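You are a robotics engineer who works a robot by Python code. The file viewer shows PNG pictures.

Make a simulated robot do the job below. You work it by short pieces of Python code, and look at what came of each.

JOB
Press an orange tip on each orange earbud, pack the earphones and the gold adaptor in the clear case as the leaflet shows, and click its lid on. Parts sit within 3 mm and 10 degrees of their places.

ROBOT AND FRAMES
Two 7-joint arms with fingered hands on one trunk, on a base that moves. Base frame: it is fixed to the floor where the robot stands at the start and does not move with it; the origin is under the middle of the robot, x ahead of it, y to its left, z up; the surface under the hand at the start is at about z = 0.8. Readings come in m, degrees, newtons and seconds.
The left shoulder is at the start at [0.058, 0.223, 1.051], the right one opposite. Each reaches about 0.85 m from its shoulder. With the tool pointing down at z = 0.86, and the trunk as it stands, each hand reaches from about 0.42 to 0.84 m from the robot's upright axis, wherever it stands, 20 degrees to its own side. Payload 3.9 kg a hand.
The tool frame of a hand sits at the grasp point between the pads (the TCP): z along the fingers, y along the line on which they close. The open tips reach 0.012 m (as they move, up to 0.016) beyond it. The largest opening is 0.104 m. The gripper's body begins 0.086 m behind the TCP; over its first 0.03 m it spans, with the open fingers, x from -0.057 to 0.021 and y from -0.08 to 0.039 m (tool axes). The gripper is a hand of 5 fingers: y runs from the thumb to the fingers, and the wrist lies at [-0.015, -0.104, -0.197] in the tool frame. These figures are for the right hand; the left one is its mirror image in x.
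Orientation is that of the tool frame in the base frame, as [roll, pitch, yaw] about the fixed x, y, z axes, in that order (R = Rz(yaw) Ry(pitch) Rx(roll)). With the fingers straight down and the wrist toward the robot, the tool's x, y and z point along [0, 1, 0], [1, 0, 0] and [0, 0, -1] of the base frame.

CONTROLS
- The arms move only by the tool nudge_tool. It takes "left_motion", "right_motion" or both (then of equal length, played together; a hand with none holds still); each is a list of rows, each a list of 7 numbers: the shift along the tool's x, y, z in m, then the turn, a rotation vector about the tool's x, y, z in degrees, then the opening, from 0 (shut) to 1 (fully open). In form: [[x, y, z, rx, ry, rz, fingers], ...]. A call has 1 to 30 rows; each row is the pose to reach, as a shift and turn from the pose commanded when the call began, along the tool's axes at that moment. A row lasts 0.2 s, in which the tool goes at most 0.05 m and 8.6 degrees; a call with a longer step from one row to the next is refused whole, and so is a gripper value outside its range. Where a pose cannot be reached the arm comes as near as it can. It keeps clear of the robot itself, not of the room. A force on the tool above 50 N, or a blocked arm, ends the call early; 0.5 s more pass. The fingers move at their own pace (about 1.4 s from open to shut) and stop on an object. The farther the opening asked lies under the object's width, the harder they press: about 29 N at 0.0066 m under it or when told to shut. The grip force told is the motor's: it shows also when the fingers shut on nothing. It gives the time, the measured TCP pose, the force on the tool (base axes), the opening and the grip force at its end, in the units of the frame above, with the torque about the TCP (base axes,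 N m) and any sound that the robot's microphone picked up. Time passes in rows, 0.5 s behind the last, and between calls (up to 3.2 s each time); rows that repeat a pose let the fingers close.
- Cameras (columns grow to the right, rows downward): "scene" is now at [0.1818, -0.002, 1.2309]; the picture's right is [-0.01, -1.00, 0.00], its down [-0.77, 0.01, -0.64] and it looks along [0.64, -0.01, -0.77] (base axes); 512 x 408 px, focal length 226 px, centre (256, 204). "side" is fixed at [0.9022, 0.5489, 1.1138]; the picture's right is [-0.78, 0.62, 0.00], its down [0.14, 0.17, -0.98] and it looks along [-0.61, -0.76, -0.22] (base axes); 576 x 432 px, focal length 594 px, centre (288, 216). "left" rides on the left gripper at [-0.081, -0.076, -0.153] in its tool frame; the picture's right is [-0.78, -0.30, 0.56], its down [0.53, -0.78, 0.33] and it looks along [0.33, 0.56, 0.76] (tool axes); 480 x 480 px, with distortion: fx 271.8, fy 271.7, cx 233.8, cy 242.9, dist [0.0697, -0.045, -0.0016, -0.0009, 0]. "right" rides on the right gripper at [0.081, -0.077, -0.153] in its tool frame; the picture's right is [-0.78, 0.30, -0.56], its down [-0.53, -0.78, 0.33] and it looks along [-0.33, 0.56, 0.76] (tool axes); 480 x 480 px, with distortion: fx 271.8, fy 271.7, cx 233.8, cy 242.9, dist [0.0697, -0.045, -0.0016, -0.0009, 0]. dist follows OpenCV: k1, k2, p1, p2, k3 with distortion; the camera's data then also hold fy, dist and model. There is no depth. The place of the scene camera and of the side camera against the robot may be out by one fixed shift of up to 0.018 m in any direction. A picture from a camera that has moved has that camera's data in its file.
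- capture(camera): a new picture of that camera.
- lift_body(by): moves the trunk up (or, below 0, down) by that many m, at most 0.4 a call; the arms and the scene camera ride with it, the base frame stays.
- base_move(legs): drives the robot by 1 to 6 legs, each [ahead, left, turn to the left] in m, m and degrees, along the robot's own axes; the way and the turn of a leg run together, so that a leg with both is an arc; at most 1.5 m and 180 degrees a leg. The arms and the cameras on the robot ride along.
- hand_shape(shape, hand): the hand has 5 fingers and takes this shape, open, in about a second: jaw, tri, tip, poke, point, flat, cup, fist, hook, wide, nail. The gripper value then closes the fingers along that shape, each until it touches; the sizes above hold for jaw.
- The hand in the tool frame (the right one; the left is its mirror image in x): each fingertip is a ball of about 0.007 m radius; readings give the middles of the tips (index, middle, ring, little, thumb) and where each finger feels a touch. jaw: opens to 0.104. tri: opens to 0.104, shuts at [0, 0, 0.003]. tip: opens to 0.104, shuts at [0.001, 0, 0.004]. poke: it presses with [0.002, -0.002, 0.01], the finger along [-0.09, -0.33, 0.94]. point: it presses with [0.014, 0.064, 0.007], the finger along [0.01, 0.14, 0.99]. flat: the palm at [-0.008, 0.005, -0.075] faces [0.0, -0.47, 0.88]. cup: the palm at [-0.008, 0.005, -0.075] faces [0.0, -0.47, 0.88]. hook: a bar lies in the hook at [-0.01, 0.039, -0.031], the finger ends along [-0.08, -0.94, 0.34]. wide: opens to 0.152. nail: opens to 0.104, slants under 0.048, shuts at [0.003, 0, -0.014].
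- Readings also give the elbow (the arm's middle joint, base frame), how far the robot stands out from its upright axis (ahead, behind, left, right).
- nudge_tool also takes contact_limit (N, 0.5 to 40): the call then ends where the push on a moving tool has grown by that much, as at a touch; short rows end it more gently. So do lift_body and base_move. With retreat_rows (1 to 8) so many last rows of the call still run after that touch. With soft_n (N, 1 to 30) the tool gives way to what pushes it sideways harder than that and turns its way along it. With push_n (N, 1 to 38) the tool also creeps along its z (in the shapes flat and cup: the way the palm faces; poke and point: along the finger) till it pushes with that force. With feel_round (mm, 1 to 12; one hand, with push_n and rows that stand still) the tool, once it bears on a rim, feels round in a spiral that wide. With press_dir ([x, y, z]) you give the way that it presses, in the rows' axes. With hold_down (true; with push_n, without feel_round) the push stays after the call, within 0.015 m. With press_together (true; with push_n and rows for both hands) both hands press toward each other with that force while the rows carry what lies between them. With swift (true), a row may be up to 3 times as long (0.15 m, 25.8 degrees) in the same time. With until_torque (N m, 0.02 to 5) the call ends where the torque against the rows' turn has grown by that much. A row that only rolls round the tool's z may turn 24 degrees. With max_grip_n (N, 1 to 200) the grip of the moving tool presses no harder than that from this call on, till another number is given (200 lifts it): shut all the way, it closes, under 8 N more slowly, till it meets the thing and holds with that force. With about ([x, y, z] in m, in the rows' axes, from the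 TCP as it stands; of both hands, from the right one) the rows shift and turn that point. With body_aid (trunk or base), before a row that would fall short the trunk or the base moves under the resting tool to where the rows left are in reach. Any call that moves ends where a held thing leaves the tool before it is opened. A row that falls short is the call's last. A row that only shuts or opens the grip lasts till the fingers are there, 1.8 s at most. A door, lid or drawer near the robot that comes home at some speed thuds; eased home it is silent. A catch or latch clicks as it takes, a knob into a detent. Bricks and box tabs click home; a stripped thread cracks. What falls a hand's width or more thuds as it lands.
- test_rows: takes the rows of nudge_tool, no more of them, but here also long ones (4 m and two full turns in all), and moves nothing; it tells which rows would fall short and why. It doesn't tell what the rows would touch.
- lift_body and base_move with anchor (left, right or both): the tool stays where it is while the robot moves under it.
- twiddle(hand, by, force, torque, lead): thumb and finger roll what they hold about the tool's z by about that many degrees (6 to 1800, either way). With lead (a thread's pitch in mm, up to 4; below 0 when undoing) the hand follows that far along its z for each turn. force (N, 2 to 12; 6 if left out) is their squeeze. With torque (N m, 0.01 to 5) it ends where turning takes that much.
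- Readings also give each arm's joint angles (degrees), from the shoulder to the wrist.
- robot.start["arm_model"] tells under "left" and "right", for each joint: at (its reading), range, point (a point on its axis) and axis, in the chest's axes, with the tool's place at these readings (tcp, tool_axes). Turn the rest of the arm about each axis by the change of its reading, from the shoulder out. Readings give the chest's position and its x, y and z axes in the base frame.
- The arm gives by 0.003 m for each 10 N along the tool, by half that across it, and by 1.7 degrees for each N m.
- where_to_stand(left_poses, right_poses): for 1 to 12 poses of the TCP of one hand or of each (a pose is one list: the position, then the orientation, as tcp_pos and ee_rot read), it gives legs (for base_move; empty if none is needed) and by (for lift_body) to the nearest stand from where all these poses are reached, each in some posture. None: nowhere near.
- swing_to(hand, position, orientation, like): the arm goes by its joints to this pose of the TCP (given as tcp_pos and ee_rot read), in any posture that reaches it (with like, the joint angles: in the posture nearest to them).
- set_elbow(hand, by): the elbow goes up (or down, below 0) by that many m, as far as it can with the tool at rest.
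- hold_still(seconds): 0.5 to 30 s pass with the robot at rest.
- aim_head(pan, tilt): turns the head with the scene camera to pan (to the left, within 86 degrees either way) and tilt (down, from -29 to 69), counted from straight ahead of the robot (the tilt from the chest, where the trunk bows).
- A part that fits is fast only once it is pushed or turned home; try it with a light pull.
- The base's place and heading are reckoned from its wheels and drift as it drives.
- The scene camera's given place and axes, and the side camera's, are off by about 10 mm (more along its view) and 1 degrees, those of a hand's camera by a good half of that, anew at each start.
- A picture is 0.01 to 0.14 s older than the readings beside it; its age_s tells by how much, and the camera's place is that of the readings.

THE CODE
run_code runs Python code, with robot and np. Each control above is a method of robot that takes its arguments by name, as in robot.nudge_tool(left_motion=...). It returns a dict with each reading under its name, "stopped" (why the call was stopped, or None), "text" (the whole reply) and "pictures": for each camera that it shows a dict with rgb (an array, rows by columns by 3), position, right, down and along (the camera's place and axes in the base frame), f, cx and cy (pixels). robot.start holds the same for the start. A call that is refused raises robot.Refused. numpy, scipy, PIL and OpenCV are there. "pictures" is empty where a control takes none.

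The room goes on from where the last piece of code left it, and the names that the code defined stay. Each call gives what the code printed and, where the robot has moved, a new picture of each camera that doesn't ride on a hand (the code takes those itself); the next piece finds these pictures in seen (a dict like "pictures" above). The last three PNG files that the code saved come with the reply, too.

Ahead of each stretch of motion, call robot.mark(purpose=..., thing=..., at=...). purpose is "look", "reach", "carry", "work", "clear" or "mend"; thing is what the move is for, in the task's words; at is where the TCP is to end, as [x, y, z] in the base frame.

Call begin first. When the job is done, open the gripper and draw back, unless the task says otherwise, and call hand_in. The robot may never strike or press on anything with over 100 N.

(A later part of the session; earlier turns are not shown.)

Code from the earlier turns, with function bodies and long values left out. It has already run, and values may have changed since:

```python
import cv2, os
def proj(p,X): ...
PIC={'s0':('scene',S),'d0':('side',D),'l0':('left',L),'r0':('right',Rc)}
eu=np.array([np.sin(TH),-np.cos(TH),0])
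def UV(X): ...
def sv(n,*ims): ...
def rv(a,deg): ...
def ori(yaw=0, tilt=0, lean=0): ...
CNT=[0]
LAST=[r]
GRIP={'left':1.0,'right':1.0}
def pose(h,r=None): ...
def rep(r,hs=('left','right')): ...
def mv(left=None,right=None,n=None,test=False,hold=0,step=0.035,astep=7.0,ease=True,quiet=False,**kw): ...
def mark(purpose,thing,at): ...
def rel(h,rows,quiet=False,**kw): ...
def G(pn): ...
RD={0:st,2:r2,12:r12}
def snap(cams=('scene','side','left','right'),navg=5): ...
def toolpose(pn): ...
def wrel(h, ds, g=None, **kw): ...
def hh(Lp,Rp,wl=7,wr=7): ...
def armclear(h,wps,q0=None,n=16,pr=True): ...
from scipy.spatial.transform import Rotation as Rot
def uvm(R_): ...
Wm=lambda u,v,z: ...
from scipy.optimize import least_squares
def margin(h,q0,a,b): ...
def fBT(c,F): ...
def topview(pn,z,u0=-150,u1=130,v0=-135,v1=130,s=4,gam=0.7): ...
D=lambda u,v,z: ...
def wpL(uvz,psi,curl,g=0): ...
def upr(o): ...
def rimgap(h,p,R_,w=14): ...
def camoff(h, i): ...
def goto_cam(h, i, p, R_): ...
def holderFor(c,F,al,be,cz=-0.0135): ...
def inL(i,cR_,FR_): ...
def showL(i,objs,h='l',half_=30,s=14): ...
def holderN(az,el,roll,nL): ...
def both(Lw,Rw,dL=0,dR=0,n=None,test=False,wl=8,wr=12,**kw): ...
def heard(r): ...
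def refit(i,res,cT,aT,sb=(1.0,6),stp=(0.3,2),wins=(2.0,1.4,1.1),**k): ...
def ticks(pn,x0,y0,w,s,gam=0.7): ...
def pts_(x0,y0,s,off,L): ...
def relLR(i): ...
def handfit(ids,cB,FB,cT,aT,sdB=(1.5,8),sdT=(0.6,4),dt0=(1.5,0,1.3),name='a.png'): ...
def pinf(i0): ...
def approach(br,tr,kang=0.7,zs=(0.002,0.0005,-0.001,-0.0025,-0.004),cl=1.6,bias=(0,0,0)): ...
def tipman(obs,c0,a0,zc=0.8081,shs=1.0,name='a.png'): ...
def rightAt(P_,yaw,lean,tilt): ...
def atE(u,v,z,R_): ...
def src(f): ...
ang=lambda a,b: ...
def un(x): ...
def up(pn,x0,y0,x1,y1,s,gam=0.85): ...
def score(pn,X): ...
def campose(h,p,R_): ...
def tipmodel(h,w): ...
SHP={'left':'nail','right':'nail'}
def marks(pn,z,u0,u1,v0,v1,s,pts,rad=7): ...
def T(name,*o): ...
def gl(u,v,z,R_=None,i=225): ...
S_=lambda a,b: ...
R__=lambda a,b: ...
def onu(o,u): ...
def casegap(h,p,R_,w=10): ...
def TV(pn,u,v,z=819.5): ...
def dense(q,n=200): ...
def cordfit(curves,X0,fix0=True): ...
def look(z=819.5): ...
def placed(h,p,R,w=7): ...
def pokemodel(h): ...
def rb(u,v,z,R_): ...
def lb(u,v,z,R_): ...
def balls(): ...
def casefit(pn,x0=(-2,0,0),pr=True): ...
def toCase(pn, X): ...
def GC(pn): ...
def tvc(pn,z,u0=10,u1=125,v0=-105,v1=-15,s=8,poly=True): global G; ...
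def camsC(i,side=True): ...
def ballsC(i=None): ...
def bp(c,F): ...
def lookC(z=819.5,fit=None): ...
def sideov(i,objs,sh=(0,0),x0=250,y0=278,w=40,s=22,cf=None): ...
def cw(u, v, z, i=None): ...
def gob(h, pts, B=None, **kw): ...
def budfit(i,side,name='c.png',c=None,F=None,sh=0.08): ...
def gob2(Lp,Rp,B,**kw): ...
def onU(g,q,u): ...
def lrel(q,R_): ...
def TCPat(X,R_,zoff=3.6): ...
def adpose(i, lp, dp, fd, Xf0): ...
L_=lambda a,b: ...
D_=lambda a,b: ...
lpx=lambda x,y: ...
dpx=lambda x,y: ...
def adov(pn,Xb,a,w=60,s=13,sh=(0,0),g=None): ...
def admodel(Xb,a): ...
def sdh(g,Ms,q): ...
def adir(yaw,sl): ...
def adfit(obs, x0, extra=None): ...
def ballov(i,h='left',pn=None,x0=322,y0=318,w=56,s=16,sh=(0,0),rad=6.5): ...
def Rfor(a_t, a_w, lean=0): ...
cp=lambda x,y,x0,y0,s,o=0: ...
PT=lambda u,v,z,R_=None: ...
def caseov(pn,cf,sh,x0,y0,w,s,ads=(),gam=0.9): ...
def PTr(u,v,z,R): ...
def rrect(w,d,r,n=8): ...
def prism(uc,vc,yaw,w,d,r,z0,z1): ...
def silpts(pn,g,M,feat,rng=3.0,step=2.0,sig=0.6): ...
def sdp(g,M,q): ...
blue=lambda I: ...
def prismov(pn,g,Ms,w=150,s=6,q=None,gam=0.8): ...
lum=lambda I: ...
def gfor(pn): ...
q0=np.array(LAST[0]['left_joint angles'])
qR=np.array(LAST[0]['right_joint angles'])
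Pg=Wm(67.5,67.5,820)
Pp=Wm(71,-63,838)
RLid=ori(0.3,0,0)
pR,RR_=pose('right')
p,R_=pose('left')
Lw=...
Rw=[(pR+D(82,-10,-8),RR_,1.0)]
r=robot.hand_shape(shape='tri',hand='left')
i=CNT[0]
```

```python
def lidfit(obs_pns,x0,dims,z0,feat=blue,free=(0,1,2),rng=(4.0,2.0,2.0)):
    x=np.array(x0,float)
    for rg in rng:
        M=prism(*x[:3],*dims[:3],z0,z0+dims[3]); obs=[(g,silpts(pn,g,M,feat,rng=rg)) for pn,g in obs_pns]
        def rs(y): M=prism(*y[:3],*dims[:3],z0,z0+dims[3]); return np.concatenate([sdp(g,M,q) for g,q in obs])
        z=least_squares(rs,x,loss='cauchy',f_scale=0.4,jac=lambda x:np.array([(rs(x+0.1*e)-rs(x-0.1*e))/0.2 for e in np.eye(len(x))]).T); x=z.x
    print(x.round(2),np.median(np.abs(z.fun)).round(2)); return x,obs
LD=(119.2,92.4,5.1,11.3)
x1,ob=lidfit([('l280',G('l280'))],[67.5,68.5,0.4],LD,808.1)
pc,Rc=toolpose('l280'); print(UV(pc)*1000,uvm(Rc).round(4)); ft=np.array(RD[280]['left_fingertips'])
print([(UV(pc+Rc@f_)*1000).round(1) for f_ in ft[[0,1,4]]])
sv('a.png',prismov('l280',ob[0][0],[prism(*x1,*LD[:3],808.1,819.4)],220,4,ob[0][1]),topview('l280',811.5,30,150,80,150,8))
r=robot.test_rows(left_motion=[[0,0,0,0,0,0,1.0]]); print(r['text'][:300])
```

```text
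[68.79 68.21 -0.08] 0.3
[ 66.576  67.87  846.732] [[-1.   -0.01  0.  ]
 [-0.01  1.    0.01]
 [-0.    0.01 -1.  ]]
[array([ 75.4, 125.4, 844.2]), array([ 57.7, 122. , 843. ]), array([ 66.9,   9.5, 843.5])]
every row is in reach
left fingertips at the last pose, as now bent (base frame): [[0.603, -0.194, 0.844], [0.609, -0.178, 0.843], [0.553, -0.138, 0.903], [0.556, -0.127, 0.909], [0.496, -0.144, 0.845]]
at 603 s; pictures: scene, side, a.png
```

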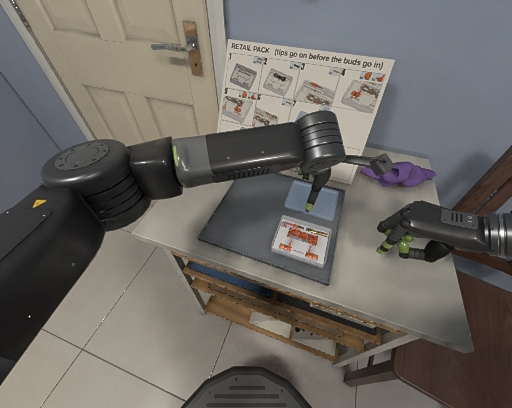

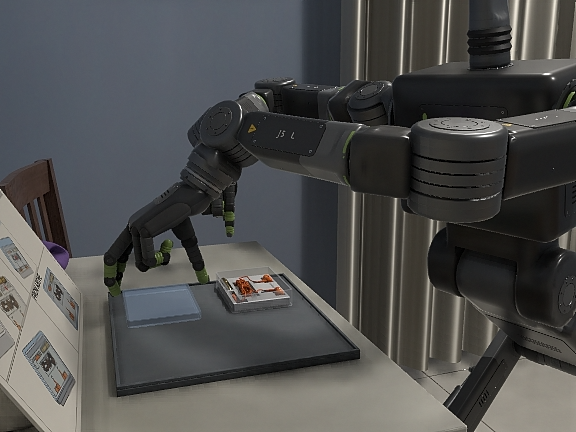

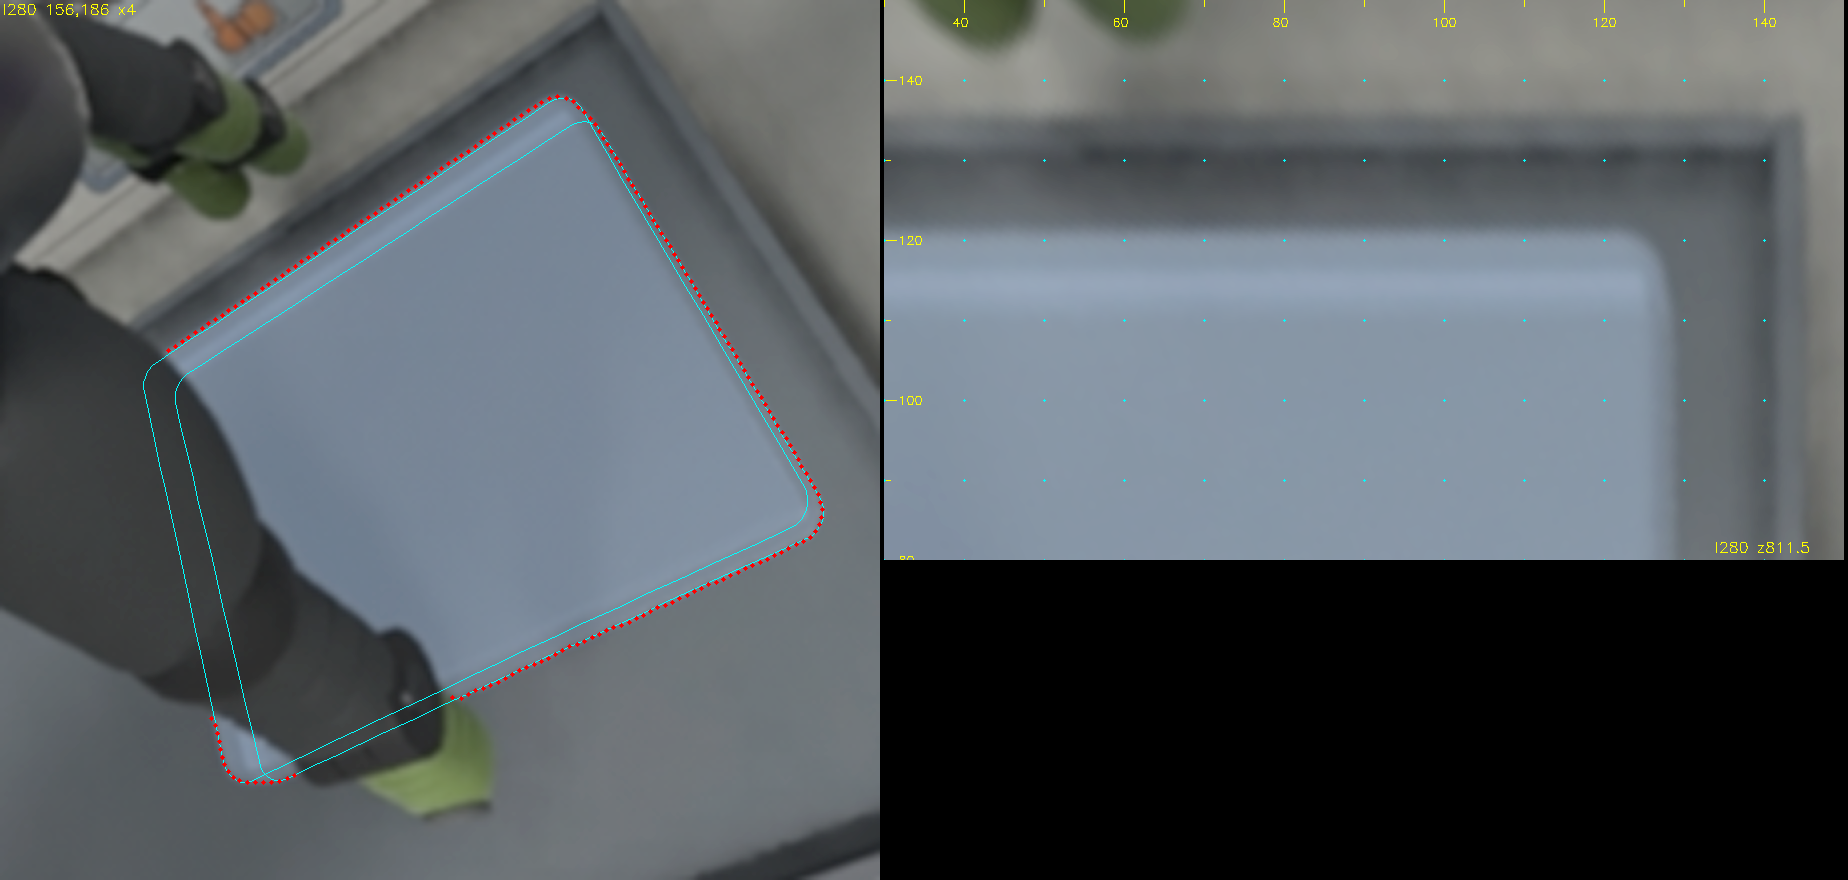

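```python
print([(UV(np.array(x))*1000).round(1) for x in ([0.603,-0.194,0.844],[0.609,-0.178,0.843],[0.496,-0.144,0.845])])
p,R_=pose('left'); d=D(2.0,0.3,-25.5)
mark('reach','lid',p+d)
r=wrel('left',[D(1.2,0.3,-9),D(2.0,0.3,-18),D(2.0,0.3,-23),d],g=0.98,max_grip_n=14); heard(r); print(r['left_fingertips'],r.get('left_touch'))
snap(navg=8); i=CNT[0]
sv('b.png',ticks('d%d'%i,100,250,115,8,0.8),ticks('l%d'%i,130,160,270,3,0.8))
```

```text
[array([ 76.3, 126.1, 844. ]), array([ 59.3, 126.1, 843. ]), array([ 67.4,   8.4, 845. ])]
stopped: None | clock 604.2 | {'left_touch': [[-0.0079, 0.0489, 0.0041], None, None, None, None], "left joints allow a turn about the tool's z of": [90.0, -50.0], 'stops so far': 1}
left uvz [ 68.943  67.636 821.3  ] rot [179.7, -0.1, 69.7] F [0.4, -1.1, 0.6] T [-0.06, -0.03, 0.04] w 0.0964 gf 0.1 idx [-0.0079, 0.056, 0.0038] th [-0.0001, -0.0578, 0.0018] q [93.2, -4.0, -87.4, 75.9, 49.9, -73.1, 64.1]
[[-0.0079, 0.056, 0.0038], [0.0083, 0.0576, 0.0031], [0.0252, -0.0079, -0.0563], [0.0368, -0.0083, -0.0619], [-0.0001, -0.0578, 0.0018]] [[-0.0079, 0.0489, 0.0041], None, None, None, None]
snap 281
at 604 s; pictures: scene, side, b.png
```

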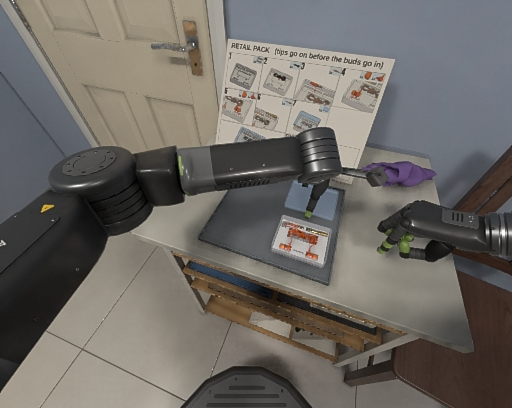

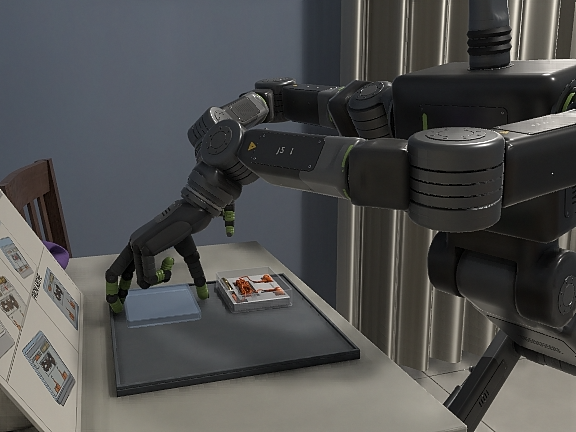

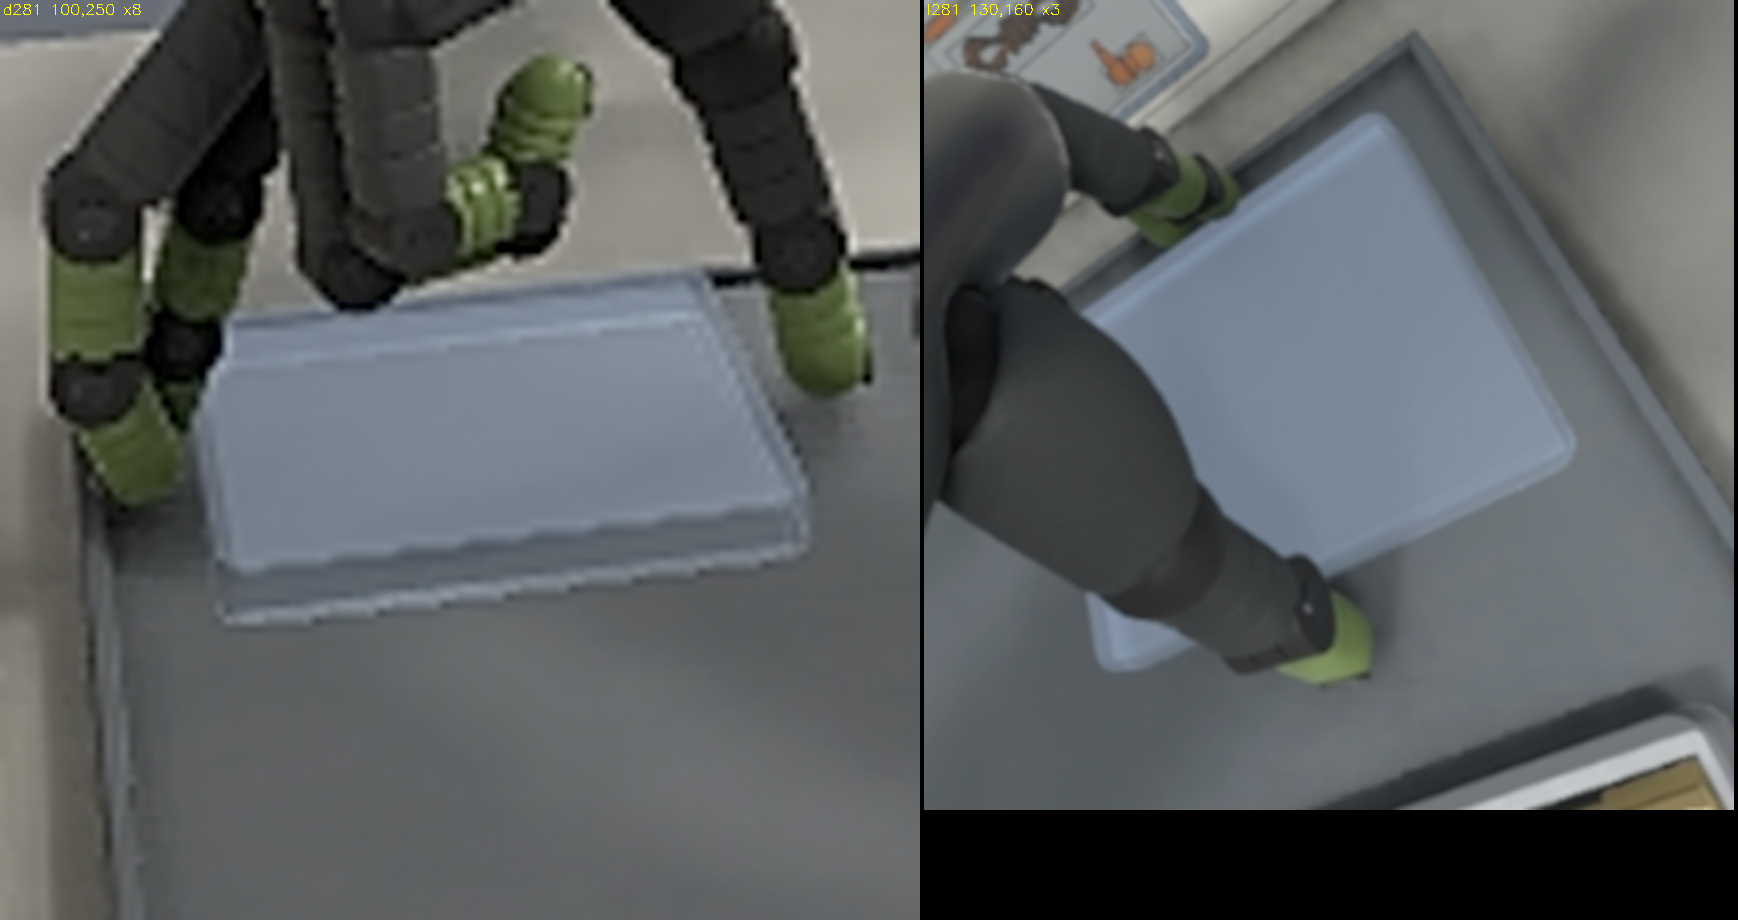

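```python
i=281
x1,ob=lidfit([('l281',G('l281'))],[68.8,68.2,0],LD,808.1)
pc,Rc=toolpose('l281'); print(UV(pc)*1000); ft=np.array(RD[281]['left_fingertips']); B_=[pc+Rc@f_ for f_ in ft[[0,1,4]]]; print([(UV(b)*1000).round(1) for b in B_])
xs,ob=lidfit([('d281',G('d281'))],[68.8,68.2,0],LD,808.1)
g=G('d281'); im=ticks('d281',104,280,110,16,0.8)[:900].copy(); f=lambda Q:np.round((Q-[104,280]+0.5)*16).astype(np.int32)
for ring in prism(*xs,*LD[:3],808.1,819.4): cv2.polylines(im,[f(proj(g,ring))],True,(0,255,255),1)
for b in B_:
    q=proj(g,b)[0]; rr=np.linalg.norm(proj(g,b+g['right']*0.007)[0]-q); cv2.circle(im,tuple(f(q)),int(rr*16),(255,255,0),1)
sv('a.png',im)
```

```text
[69.11 68.21  0.07] 0.35
[ 69.953  67.173 822.929]
[array([ 77.3, 123.3, 819.4]), array([ 61.1, 124.7, 820.2]), array([ 70.6,   9.4, 820.8])]
[68.41 67.95  0.17] 0.19
at 604 s; pictures: a.png
```

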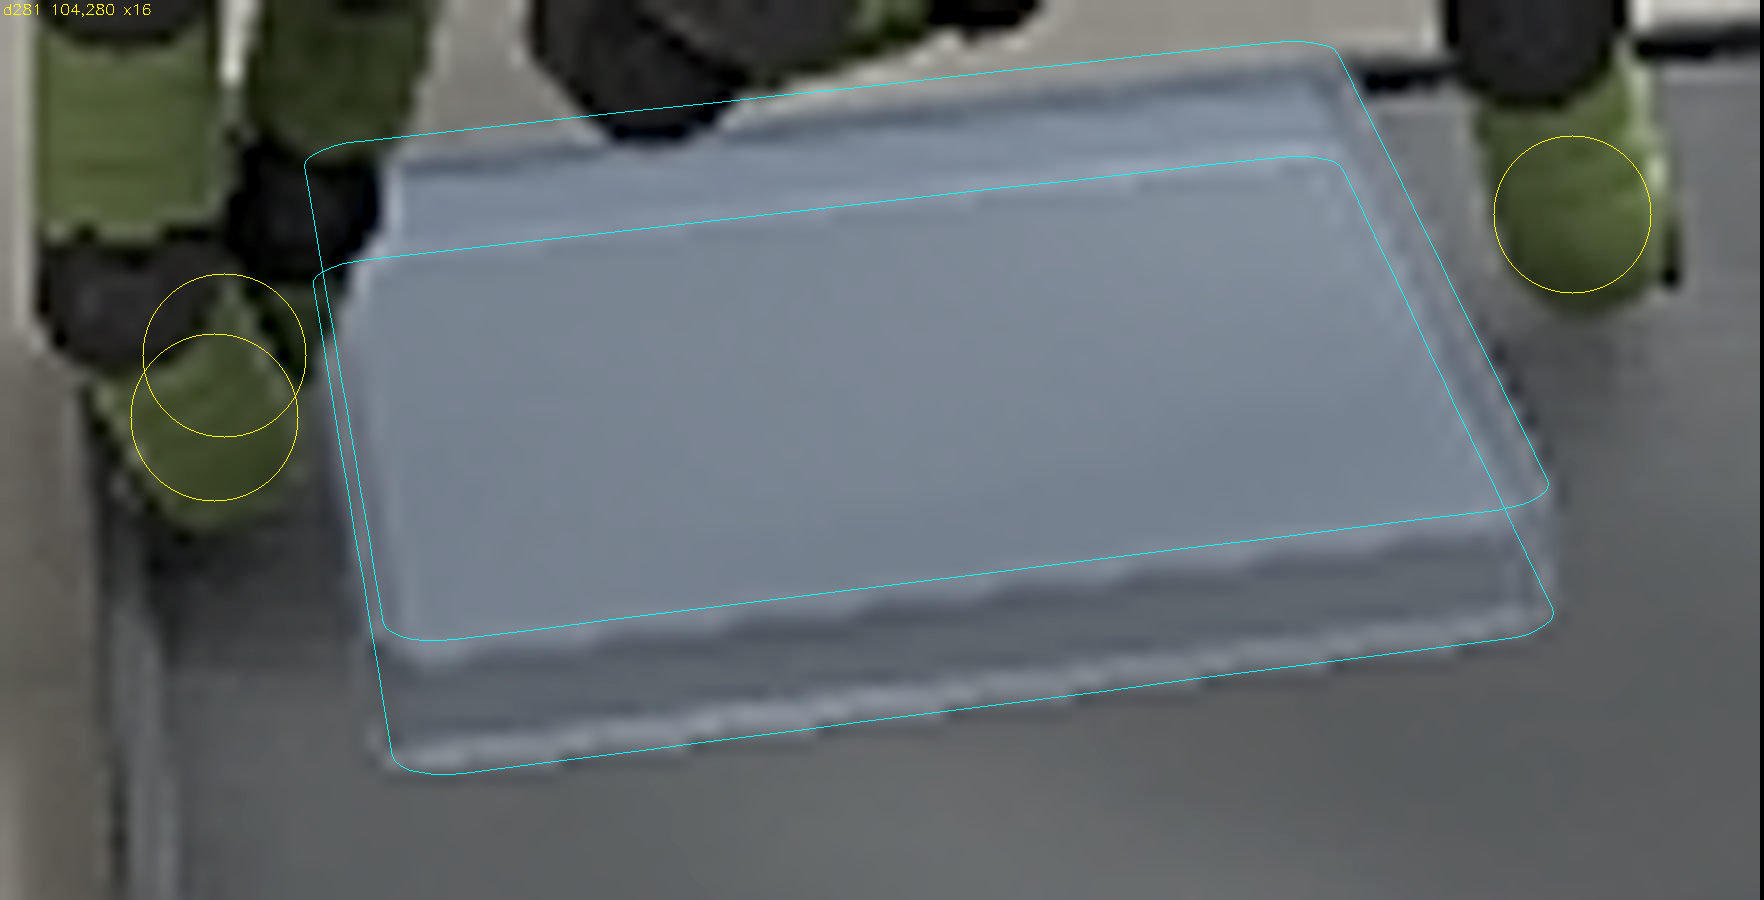

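```python
p,R_=pose('left'); mark('reach','lid',p+D(0,0.3,-4))
r=wrel('left',[D(0,0.3,-2),D(0,0.3,-3.2),D(0,0.3,-4.4)],g=0.98,contact_limit=2.0); heard(r); print(r['left_fingertips'],r.get('left_touch'))
```

```text
stopped: stopped in row 3 (left hand): the force on the tool changed by as much as was asked; the commanded pose now lies on the row's line, as far along as the tool got | clock 605.4 | {'left_touch': [None, [0.0107, 0.0601, 0.0119], None, None, None], "left joints allow a turn about the tool's z of": [90.0, -50.0], 'stops so far': 1, 'stopped in row 3 (left hand)': "the force on the tool changed by as much as was asked; the commanded pose now lies on the row's line, as far along as the tool got"}
left uvz [ 69.777  66.561 819.5  ] rot [179.6, -0.1, 69.7] F [-0.3, -0.5, 0.9] T [-0.01, -0.06, 0.0] w 0.0948 gf 0.0 idx [-0.0085, 0.0567, 0.0035] th [-0.0001, -0.0578, 0.0018] q [92.9, -4.0, -87.5, 75.8, 49.6, -72.8, 64.1]
[[-0.0085, 0.0567, 0.0035], [0.0096, 0.0584, 0.0043], [0.0252, -0.0079, -0.0563], [0.0368, -0.0083, -0.0619], [-0.0001, -0.0578, 0.0018]] [None, [0.0107, 0.0601, 0.0119], None, None, None]
at 605 s; pictures: scene, side
```

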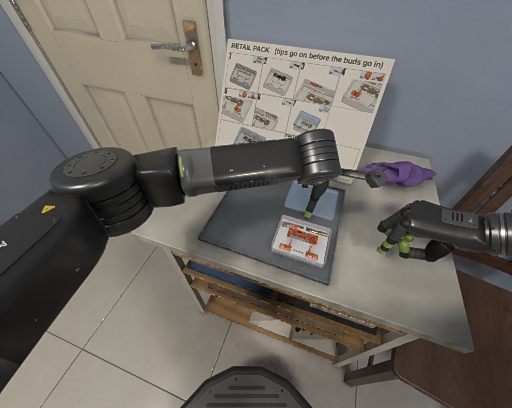

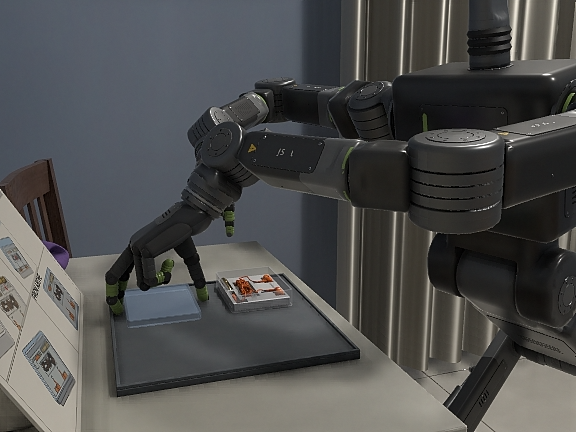

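```python
p,R_=pose('left'); rot=np.degrees(Rot.from_matrix(R_.T@rv(eu,0.8)@R_).as_rotvec()); d=R_.T@D(0,0.6,-0.5)
mark('reach','lid',p+R_@d)
r=rel('left',[[*d,*rot,0.93]]+[[*d,*rot,0.78]]*3,max_grip_n=14); heard(r); print(r['left_fingertips'],r.get('left_touch'))
snap(navg=8); i=CNT[0]
sv('a.png',ticks('d%d'%i,104,270,110,16,0.8)[:1000]); sv('b.png',ticks('l%d'%i,130,160,270,3,0.8),ticks('r%d'%i,200,150,120,7,0.8))
```

```text
stopped: None | clock 606.9 | {'left_mean force': [-0.21, 0.07, 0.98], 'left_touch': [[-0.0092, 0.0487, 0.0019], [0.0084, 0.0488, 0.0043], None, None, [0.0001, -0.0469, 0.0003]], 'right_mean force': [0.07, 0.1, 0.1], "left joints allow a turn about the tool's z of": [90.0, -50.0], 'stops so far': 1}
left uvz [ 69.694  67.064 819.3  ] rot [179.0, 0.1, 69.7] F [-0.3, -0.6, 0.9] T [0.03, 0.02, -0.01] w 0.0888 gf 13.8 idx [-0.0094, 0.0525, 0.0046] th [0.0, -0.0507, 0.0031] q [92.7, -3.7, -87.6, 76.3, 48.9, -72.5, 64.6]
[[-0.0094, 0.0525, 0.0046], [0.0094, 0.0523, 0.0043], [0.0246, -0.0073, -0.0608], [0.0362, -0.0081, -0.0657], [0.0, -0.0507, 0.0031]] [[-0.0092, 0.0487, 0.0019], [0.0084, 0.0488, 0.0043], None, None, [0.0001, -0.0469, 0.0003]]
snap 282
at 607 s; pictures: scene, side, a.png, b.png
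```

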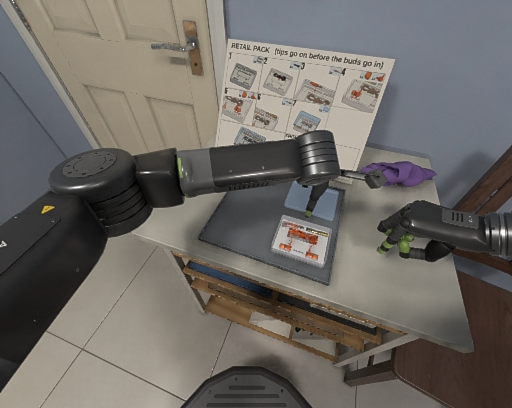

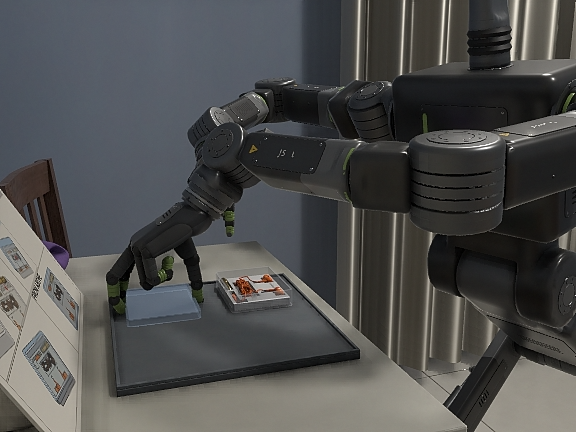

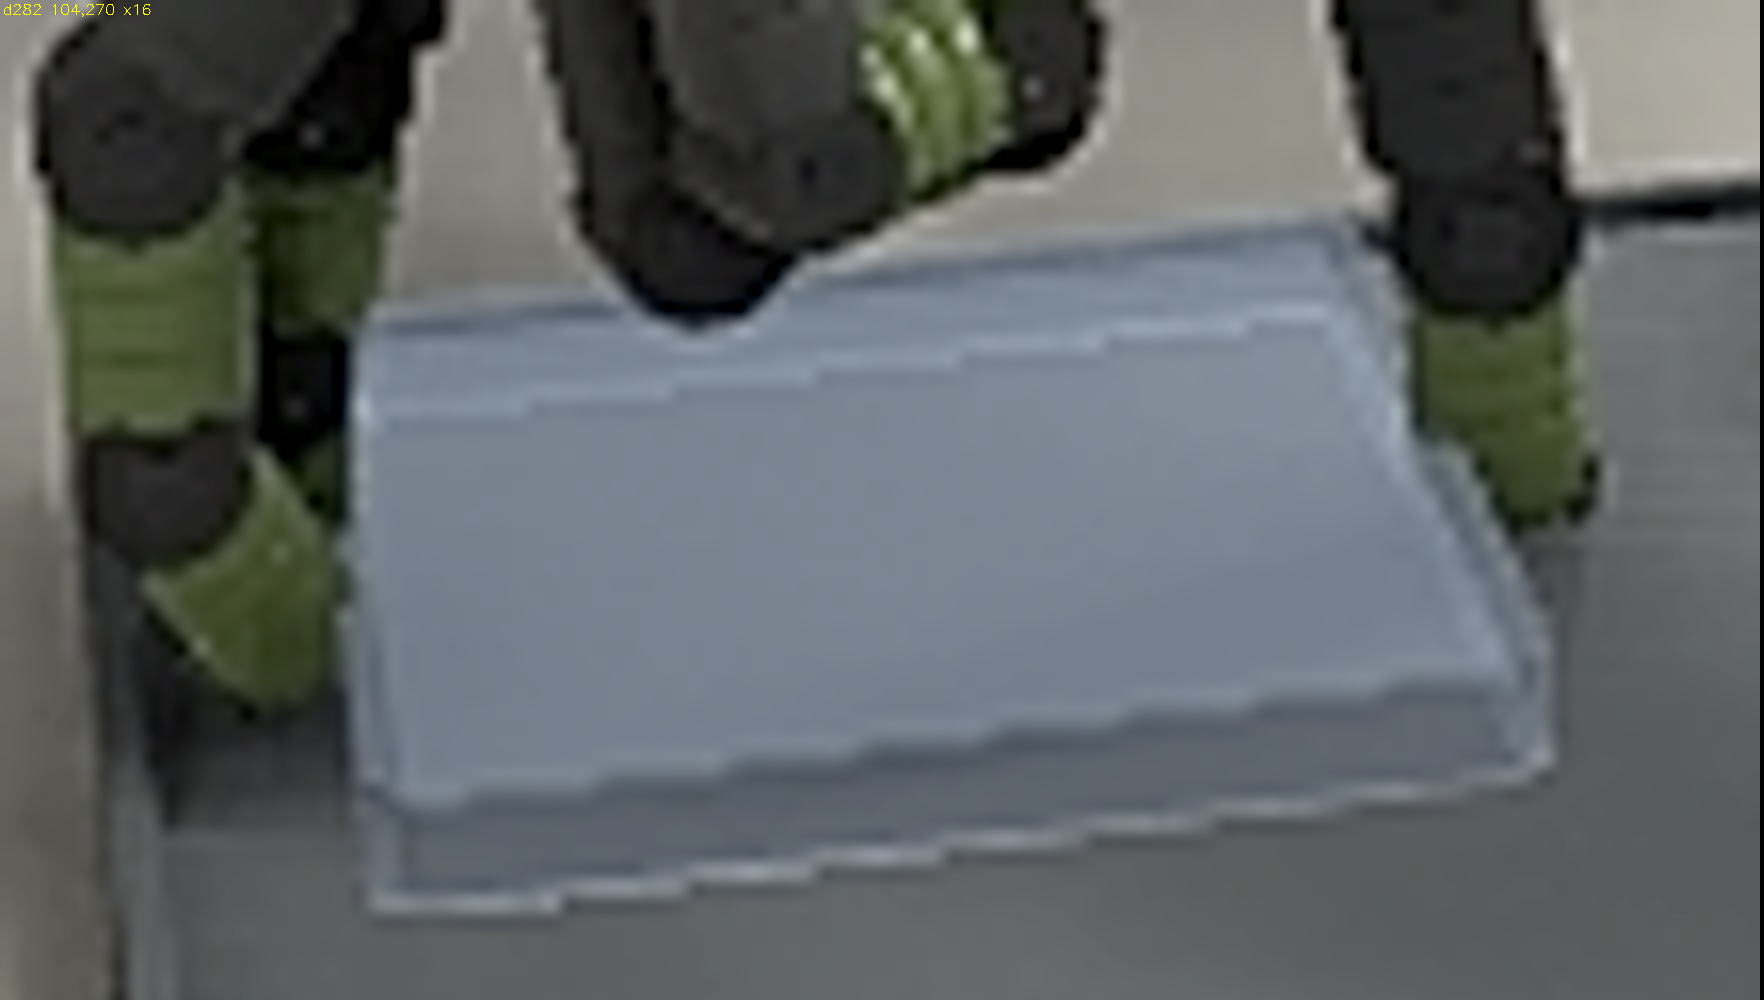

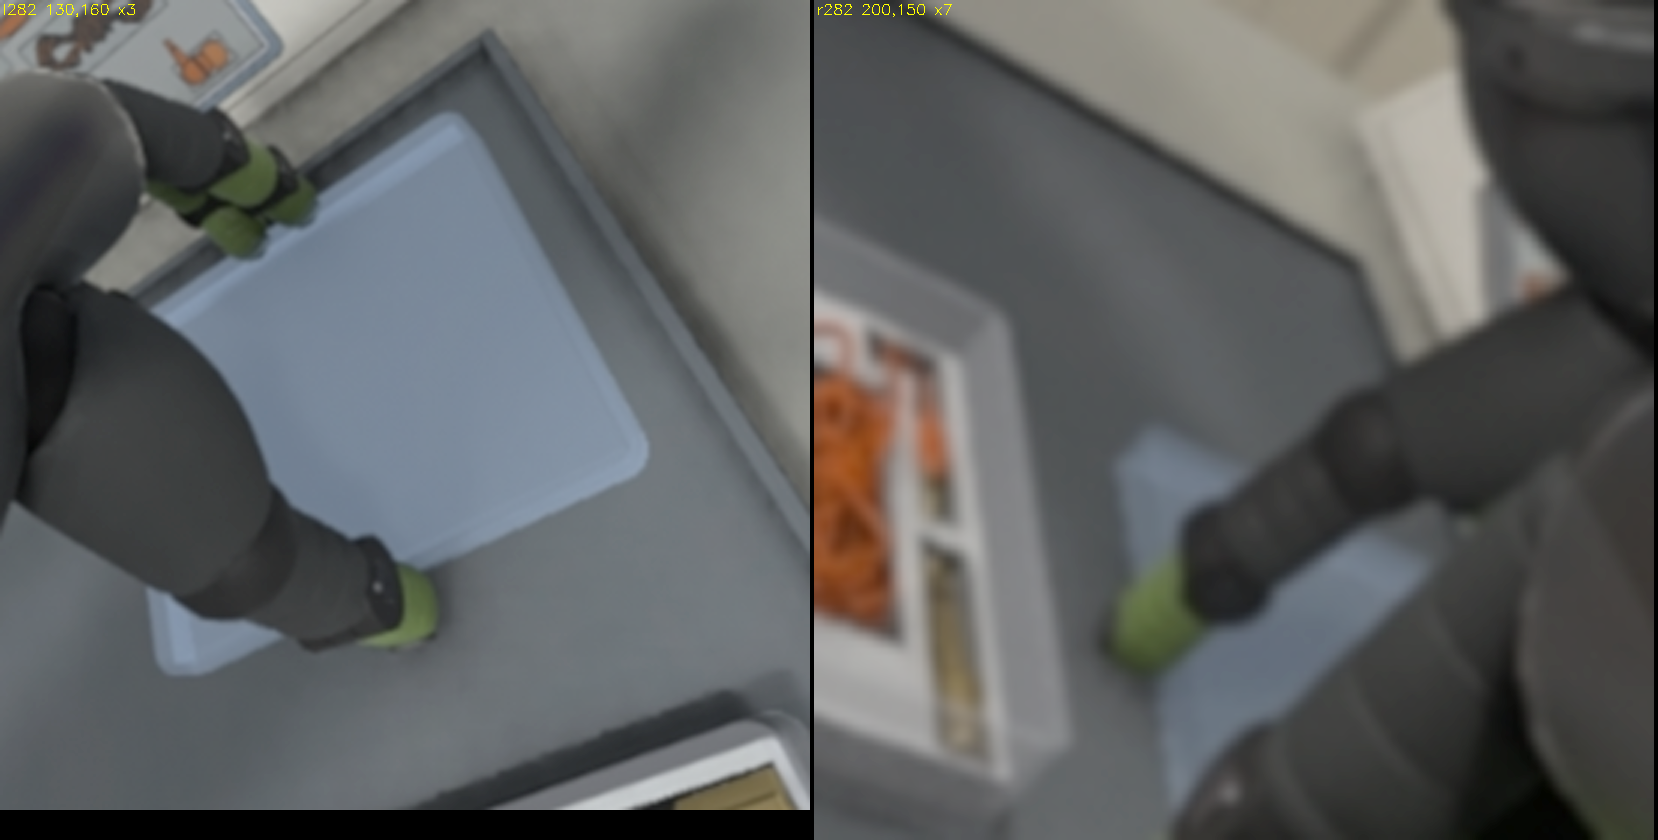

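```python
p,R_=pose('left'); g_=GRIP['left']; dd=D(1.6,-131.3,29.5)
wp=[(p+D(0,-3,20),R_,g_),(p+D(0,-22,36),R_,g_),(p+D(1.6,-115,38),R_,g_),(p+dd,R_,g_)]
print([hh((w[0],w[1]),pose('right'),95,12)[0] for w in wp])
mark('carry','lid',p+dd)
r=mv(left=wp,n=10); heard(r); print(r['left_fingertips'],r.get('left_touch'))
snap(navg=10); i=CNT[0]
sv('a.png',ticks('d%d'%i,200,240,110,16,0.8)[:1300]); sv('b.png',ticks('l%d'%i,130,160,270,3,0.8),ticks('r%d'%i,135,155,125,7,0.8))
```

```text
[(np.float64(46.6), 'Lcam-Rcurl'), (np.float64(49.7), 'Lcam-Rpalm'), (np.float64(70.6), 'Lcam-Rpalm'), (np.float64(78.1), 'Lcam-Rpalm')]
stopped: None | clock 609.4 | {'left_touch': [[-0.0096, 0.0474, 0.002], [0.009, 0.0485, 0.0038], None, None, [0.0006, -0.0461, 0.0013]], "left joints allow a turn about the tool's z of": [190.0, -100.0], 'stops so far': 1}
left uvz [ 71.764 -62.893 847.6  ] rot [179.0, 0.1, 69.7] F [-0.6, 0.9, -0.4] T [0.03, -0.02, -0.01] w 0.0888 gf 13.5 idx [-0.0094, 0.0525, 0.0046] th [0.0, -0.0507, 0.0031] q [94.1, 4.6, -86.2, 109.1, 48.1, -89.9, 82.2]
[[-0.0094, 0.0525, 0.0046], [0.0094, 0.0523, 0.0043], [0.0251, -0.0047, -0.0648], [0.0371, -0.0057, -0.0712], [0.0, -0.0507, 0.0031]] [[-0.0096, 0.0474, 0.002], [0.009, 0.0485, 0.0038], None, None, [0.0006, -0.0461, 0.0013]]
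snap 283
at 609 s; pictures: scene, side, a.png, b.png
```

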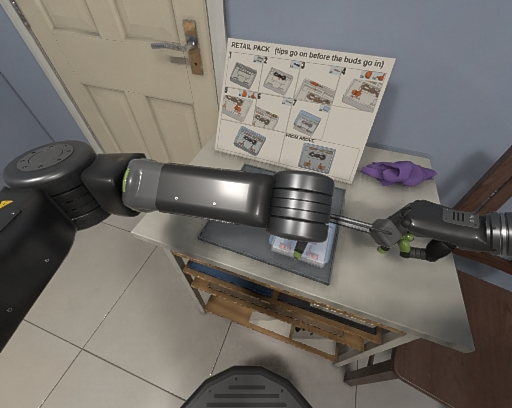

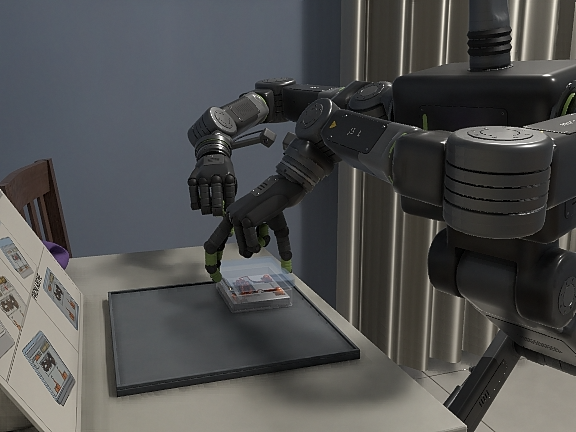

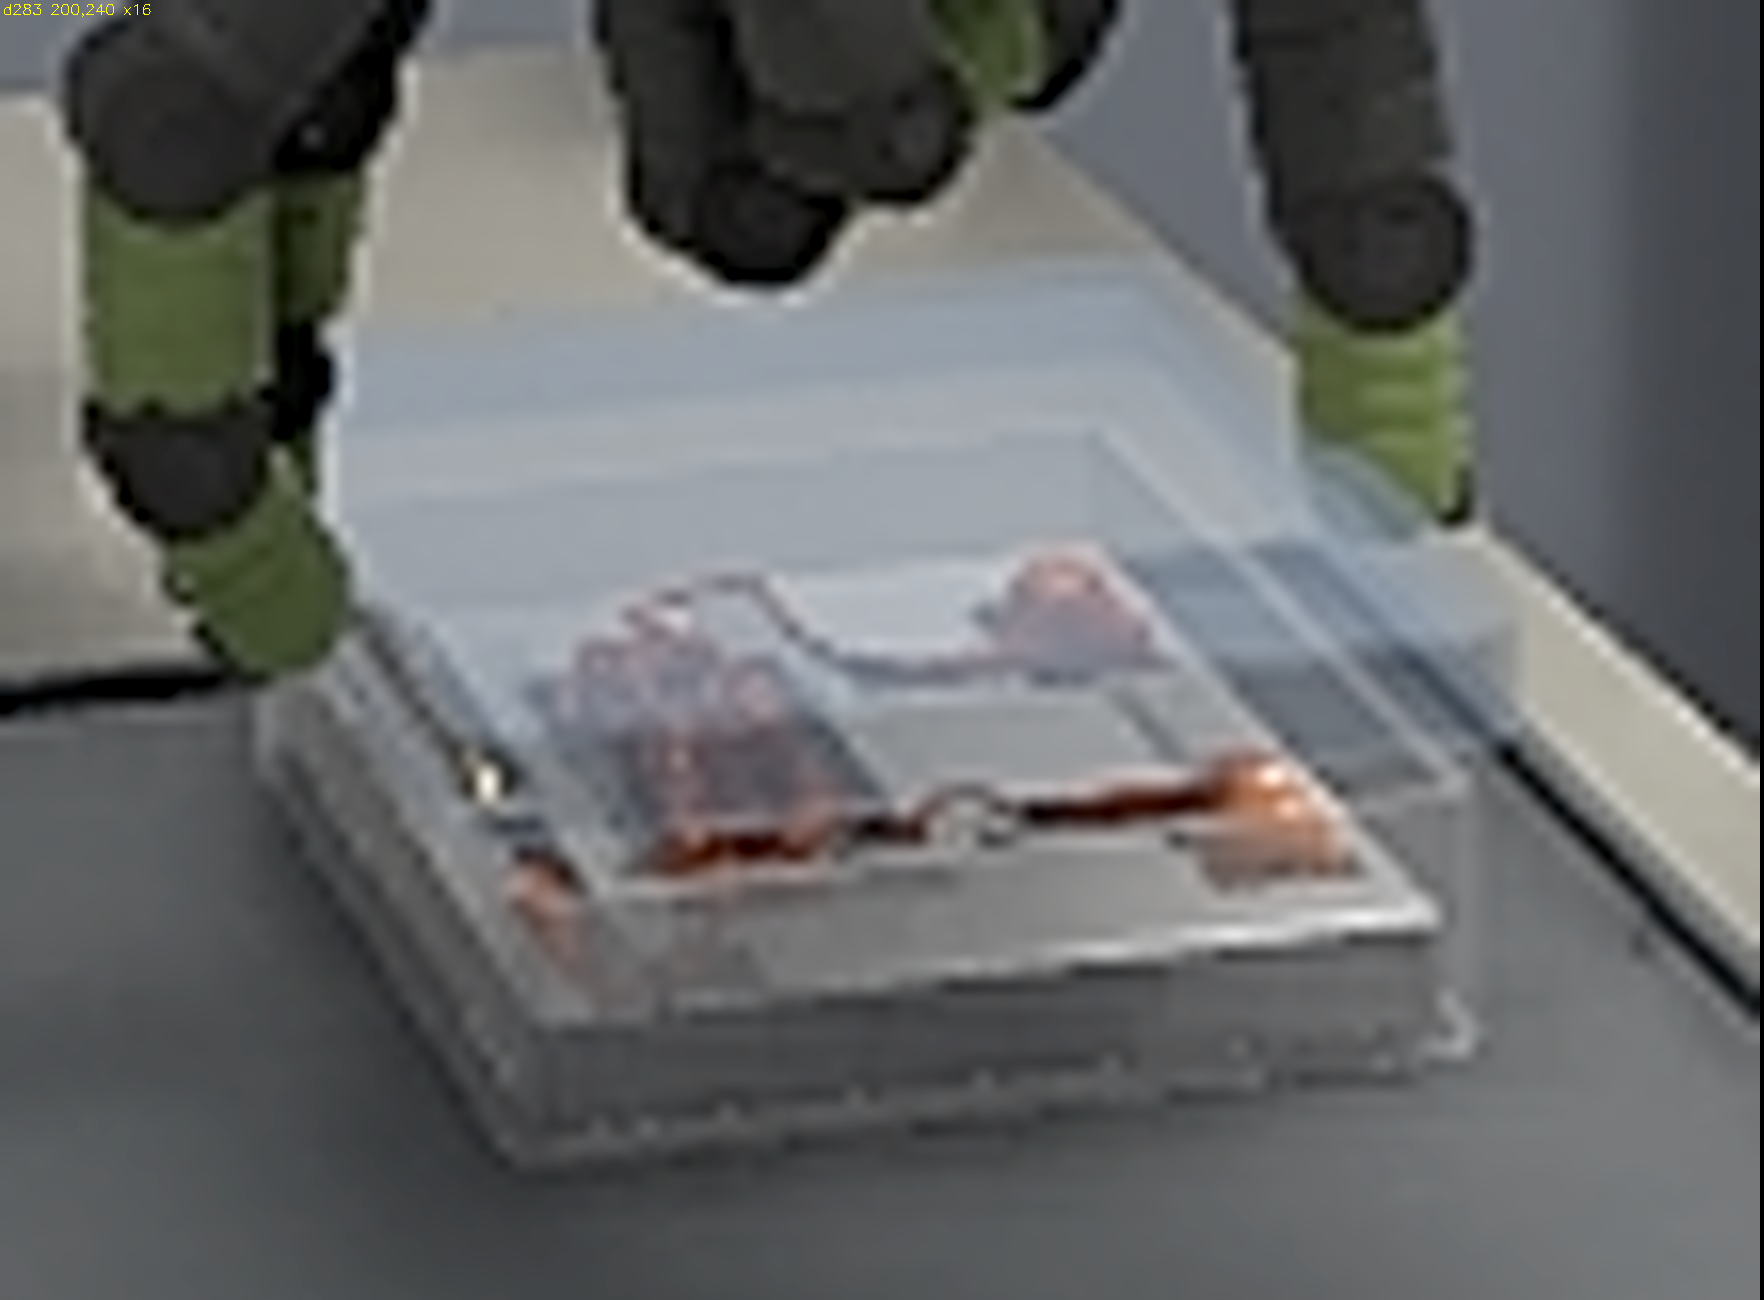

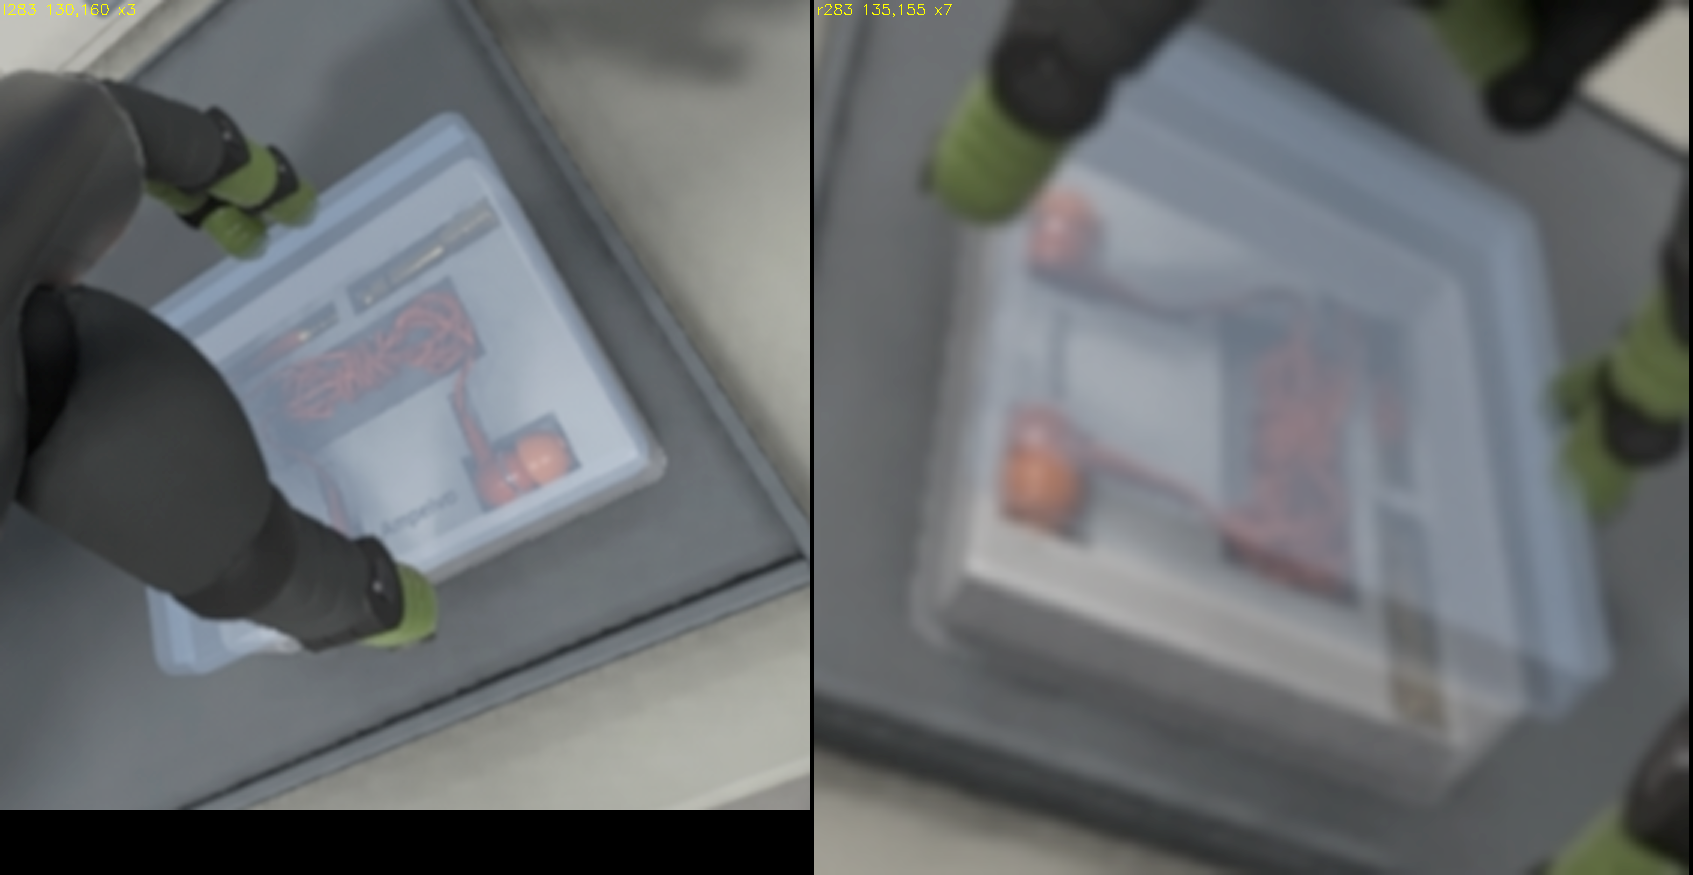

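```python
bmr=lambda I:I[...,2]-I[...,0]
pns=['l280','l281','l276','l267','l266','d279','d276','s276']
gs=[G(k) for k in pns]
xl=np.r_[0.1,119.2,93,5.1,10.2,np.array([[68.8,68.2]]*len(pns)).ravel()]
for it in range(4):
    obs=[silpts(pn,g,prism(*xl[5+2*k:7+2*k],*xl[:4],808.1,808.1+xl[4]),bmr if pn[0]!='l' else blue,rng=3.0 if it==0 else 2.0,sig=0.8) for k,(pn,g) in enumerate(zip(pns,gs))]
    def rs(x): return np.concatenate([sdp(g,prism(*x[5+2*k:7+2*k],*x[:4],808.1,808.1+x[4]),q) for k,(g,q) in enumerate(zip(gs,obs))])
    z=least_squares(rs,xl,loss='cauchy',f_scale=0.4,jac=lambda x:np.array([(rs(x+0.1*e)-rs(x-0.1*e))/0.2 for e in np.eye(len(x))]).T); xl=z.x
print(xl[:5].round(2),xl[5:].reshape(-1,2).round(1).tolist(),np.median(np.abs(z.fun)).round(2))
Mk=lambda k:prism(*xl[5+2*k:7+2*k],*xl[:4],808.1,808.1+xl[4])
sv('a.png',prismov('l280',gs[0],[Mk(0)],170,5,obs[0]),prismov('d279',gs[5],[Mk(5)],90,10,obs[5]))
sv('b.png',ticks('l280',275,200,40,20,1.0),ticks('l280',330,295,40,20,1.0))
```

```text
[  0.02 120.05  94.55   6.14   9.9 ] [[68.3, 69.1], [68.6, 69.2], [68.4, 69.2], [68.7, 70.4], [67.8, 69.1], [68.1, 68.3], [67.9, 68.5], [68.7, 69.5]] 0.19
at 609 s; pictures: a.png, b.png
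```

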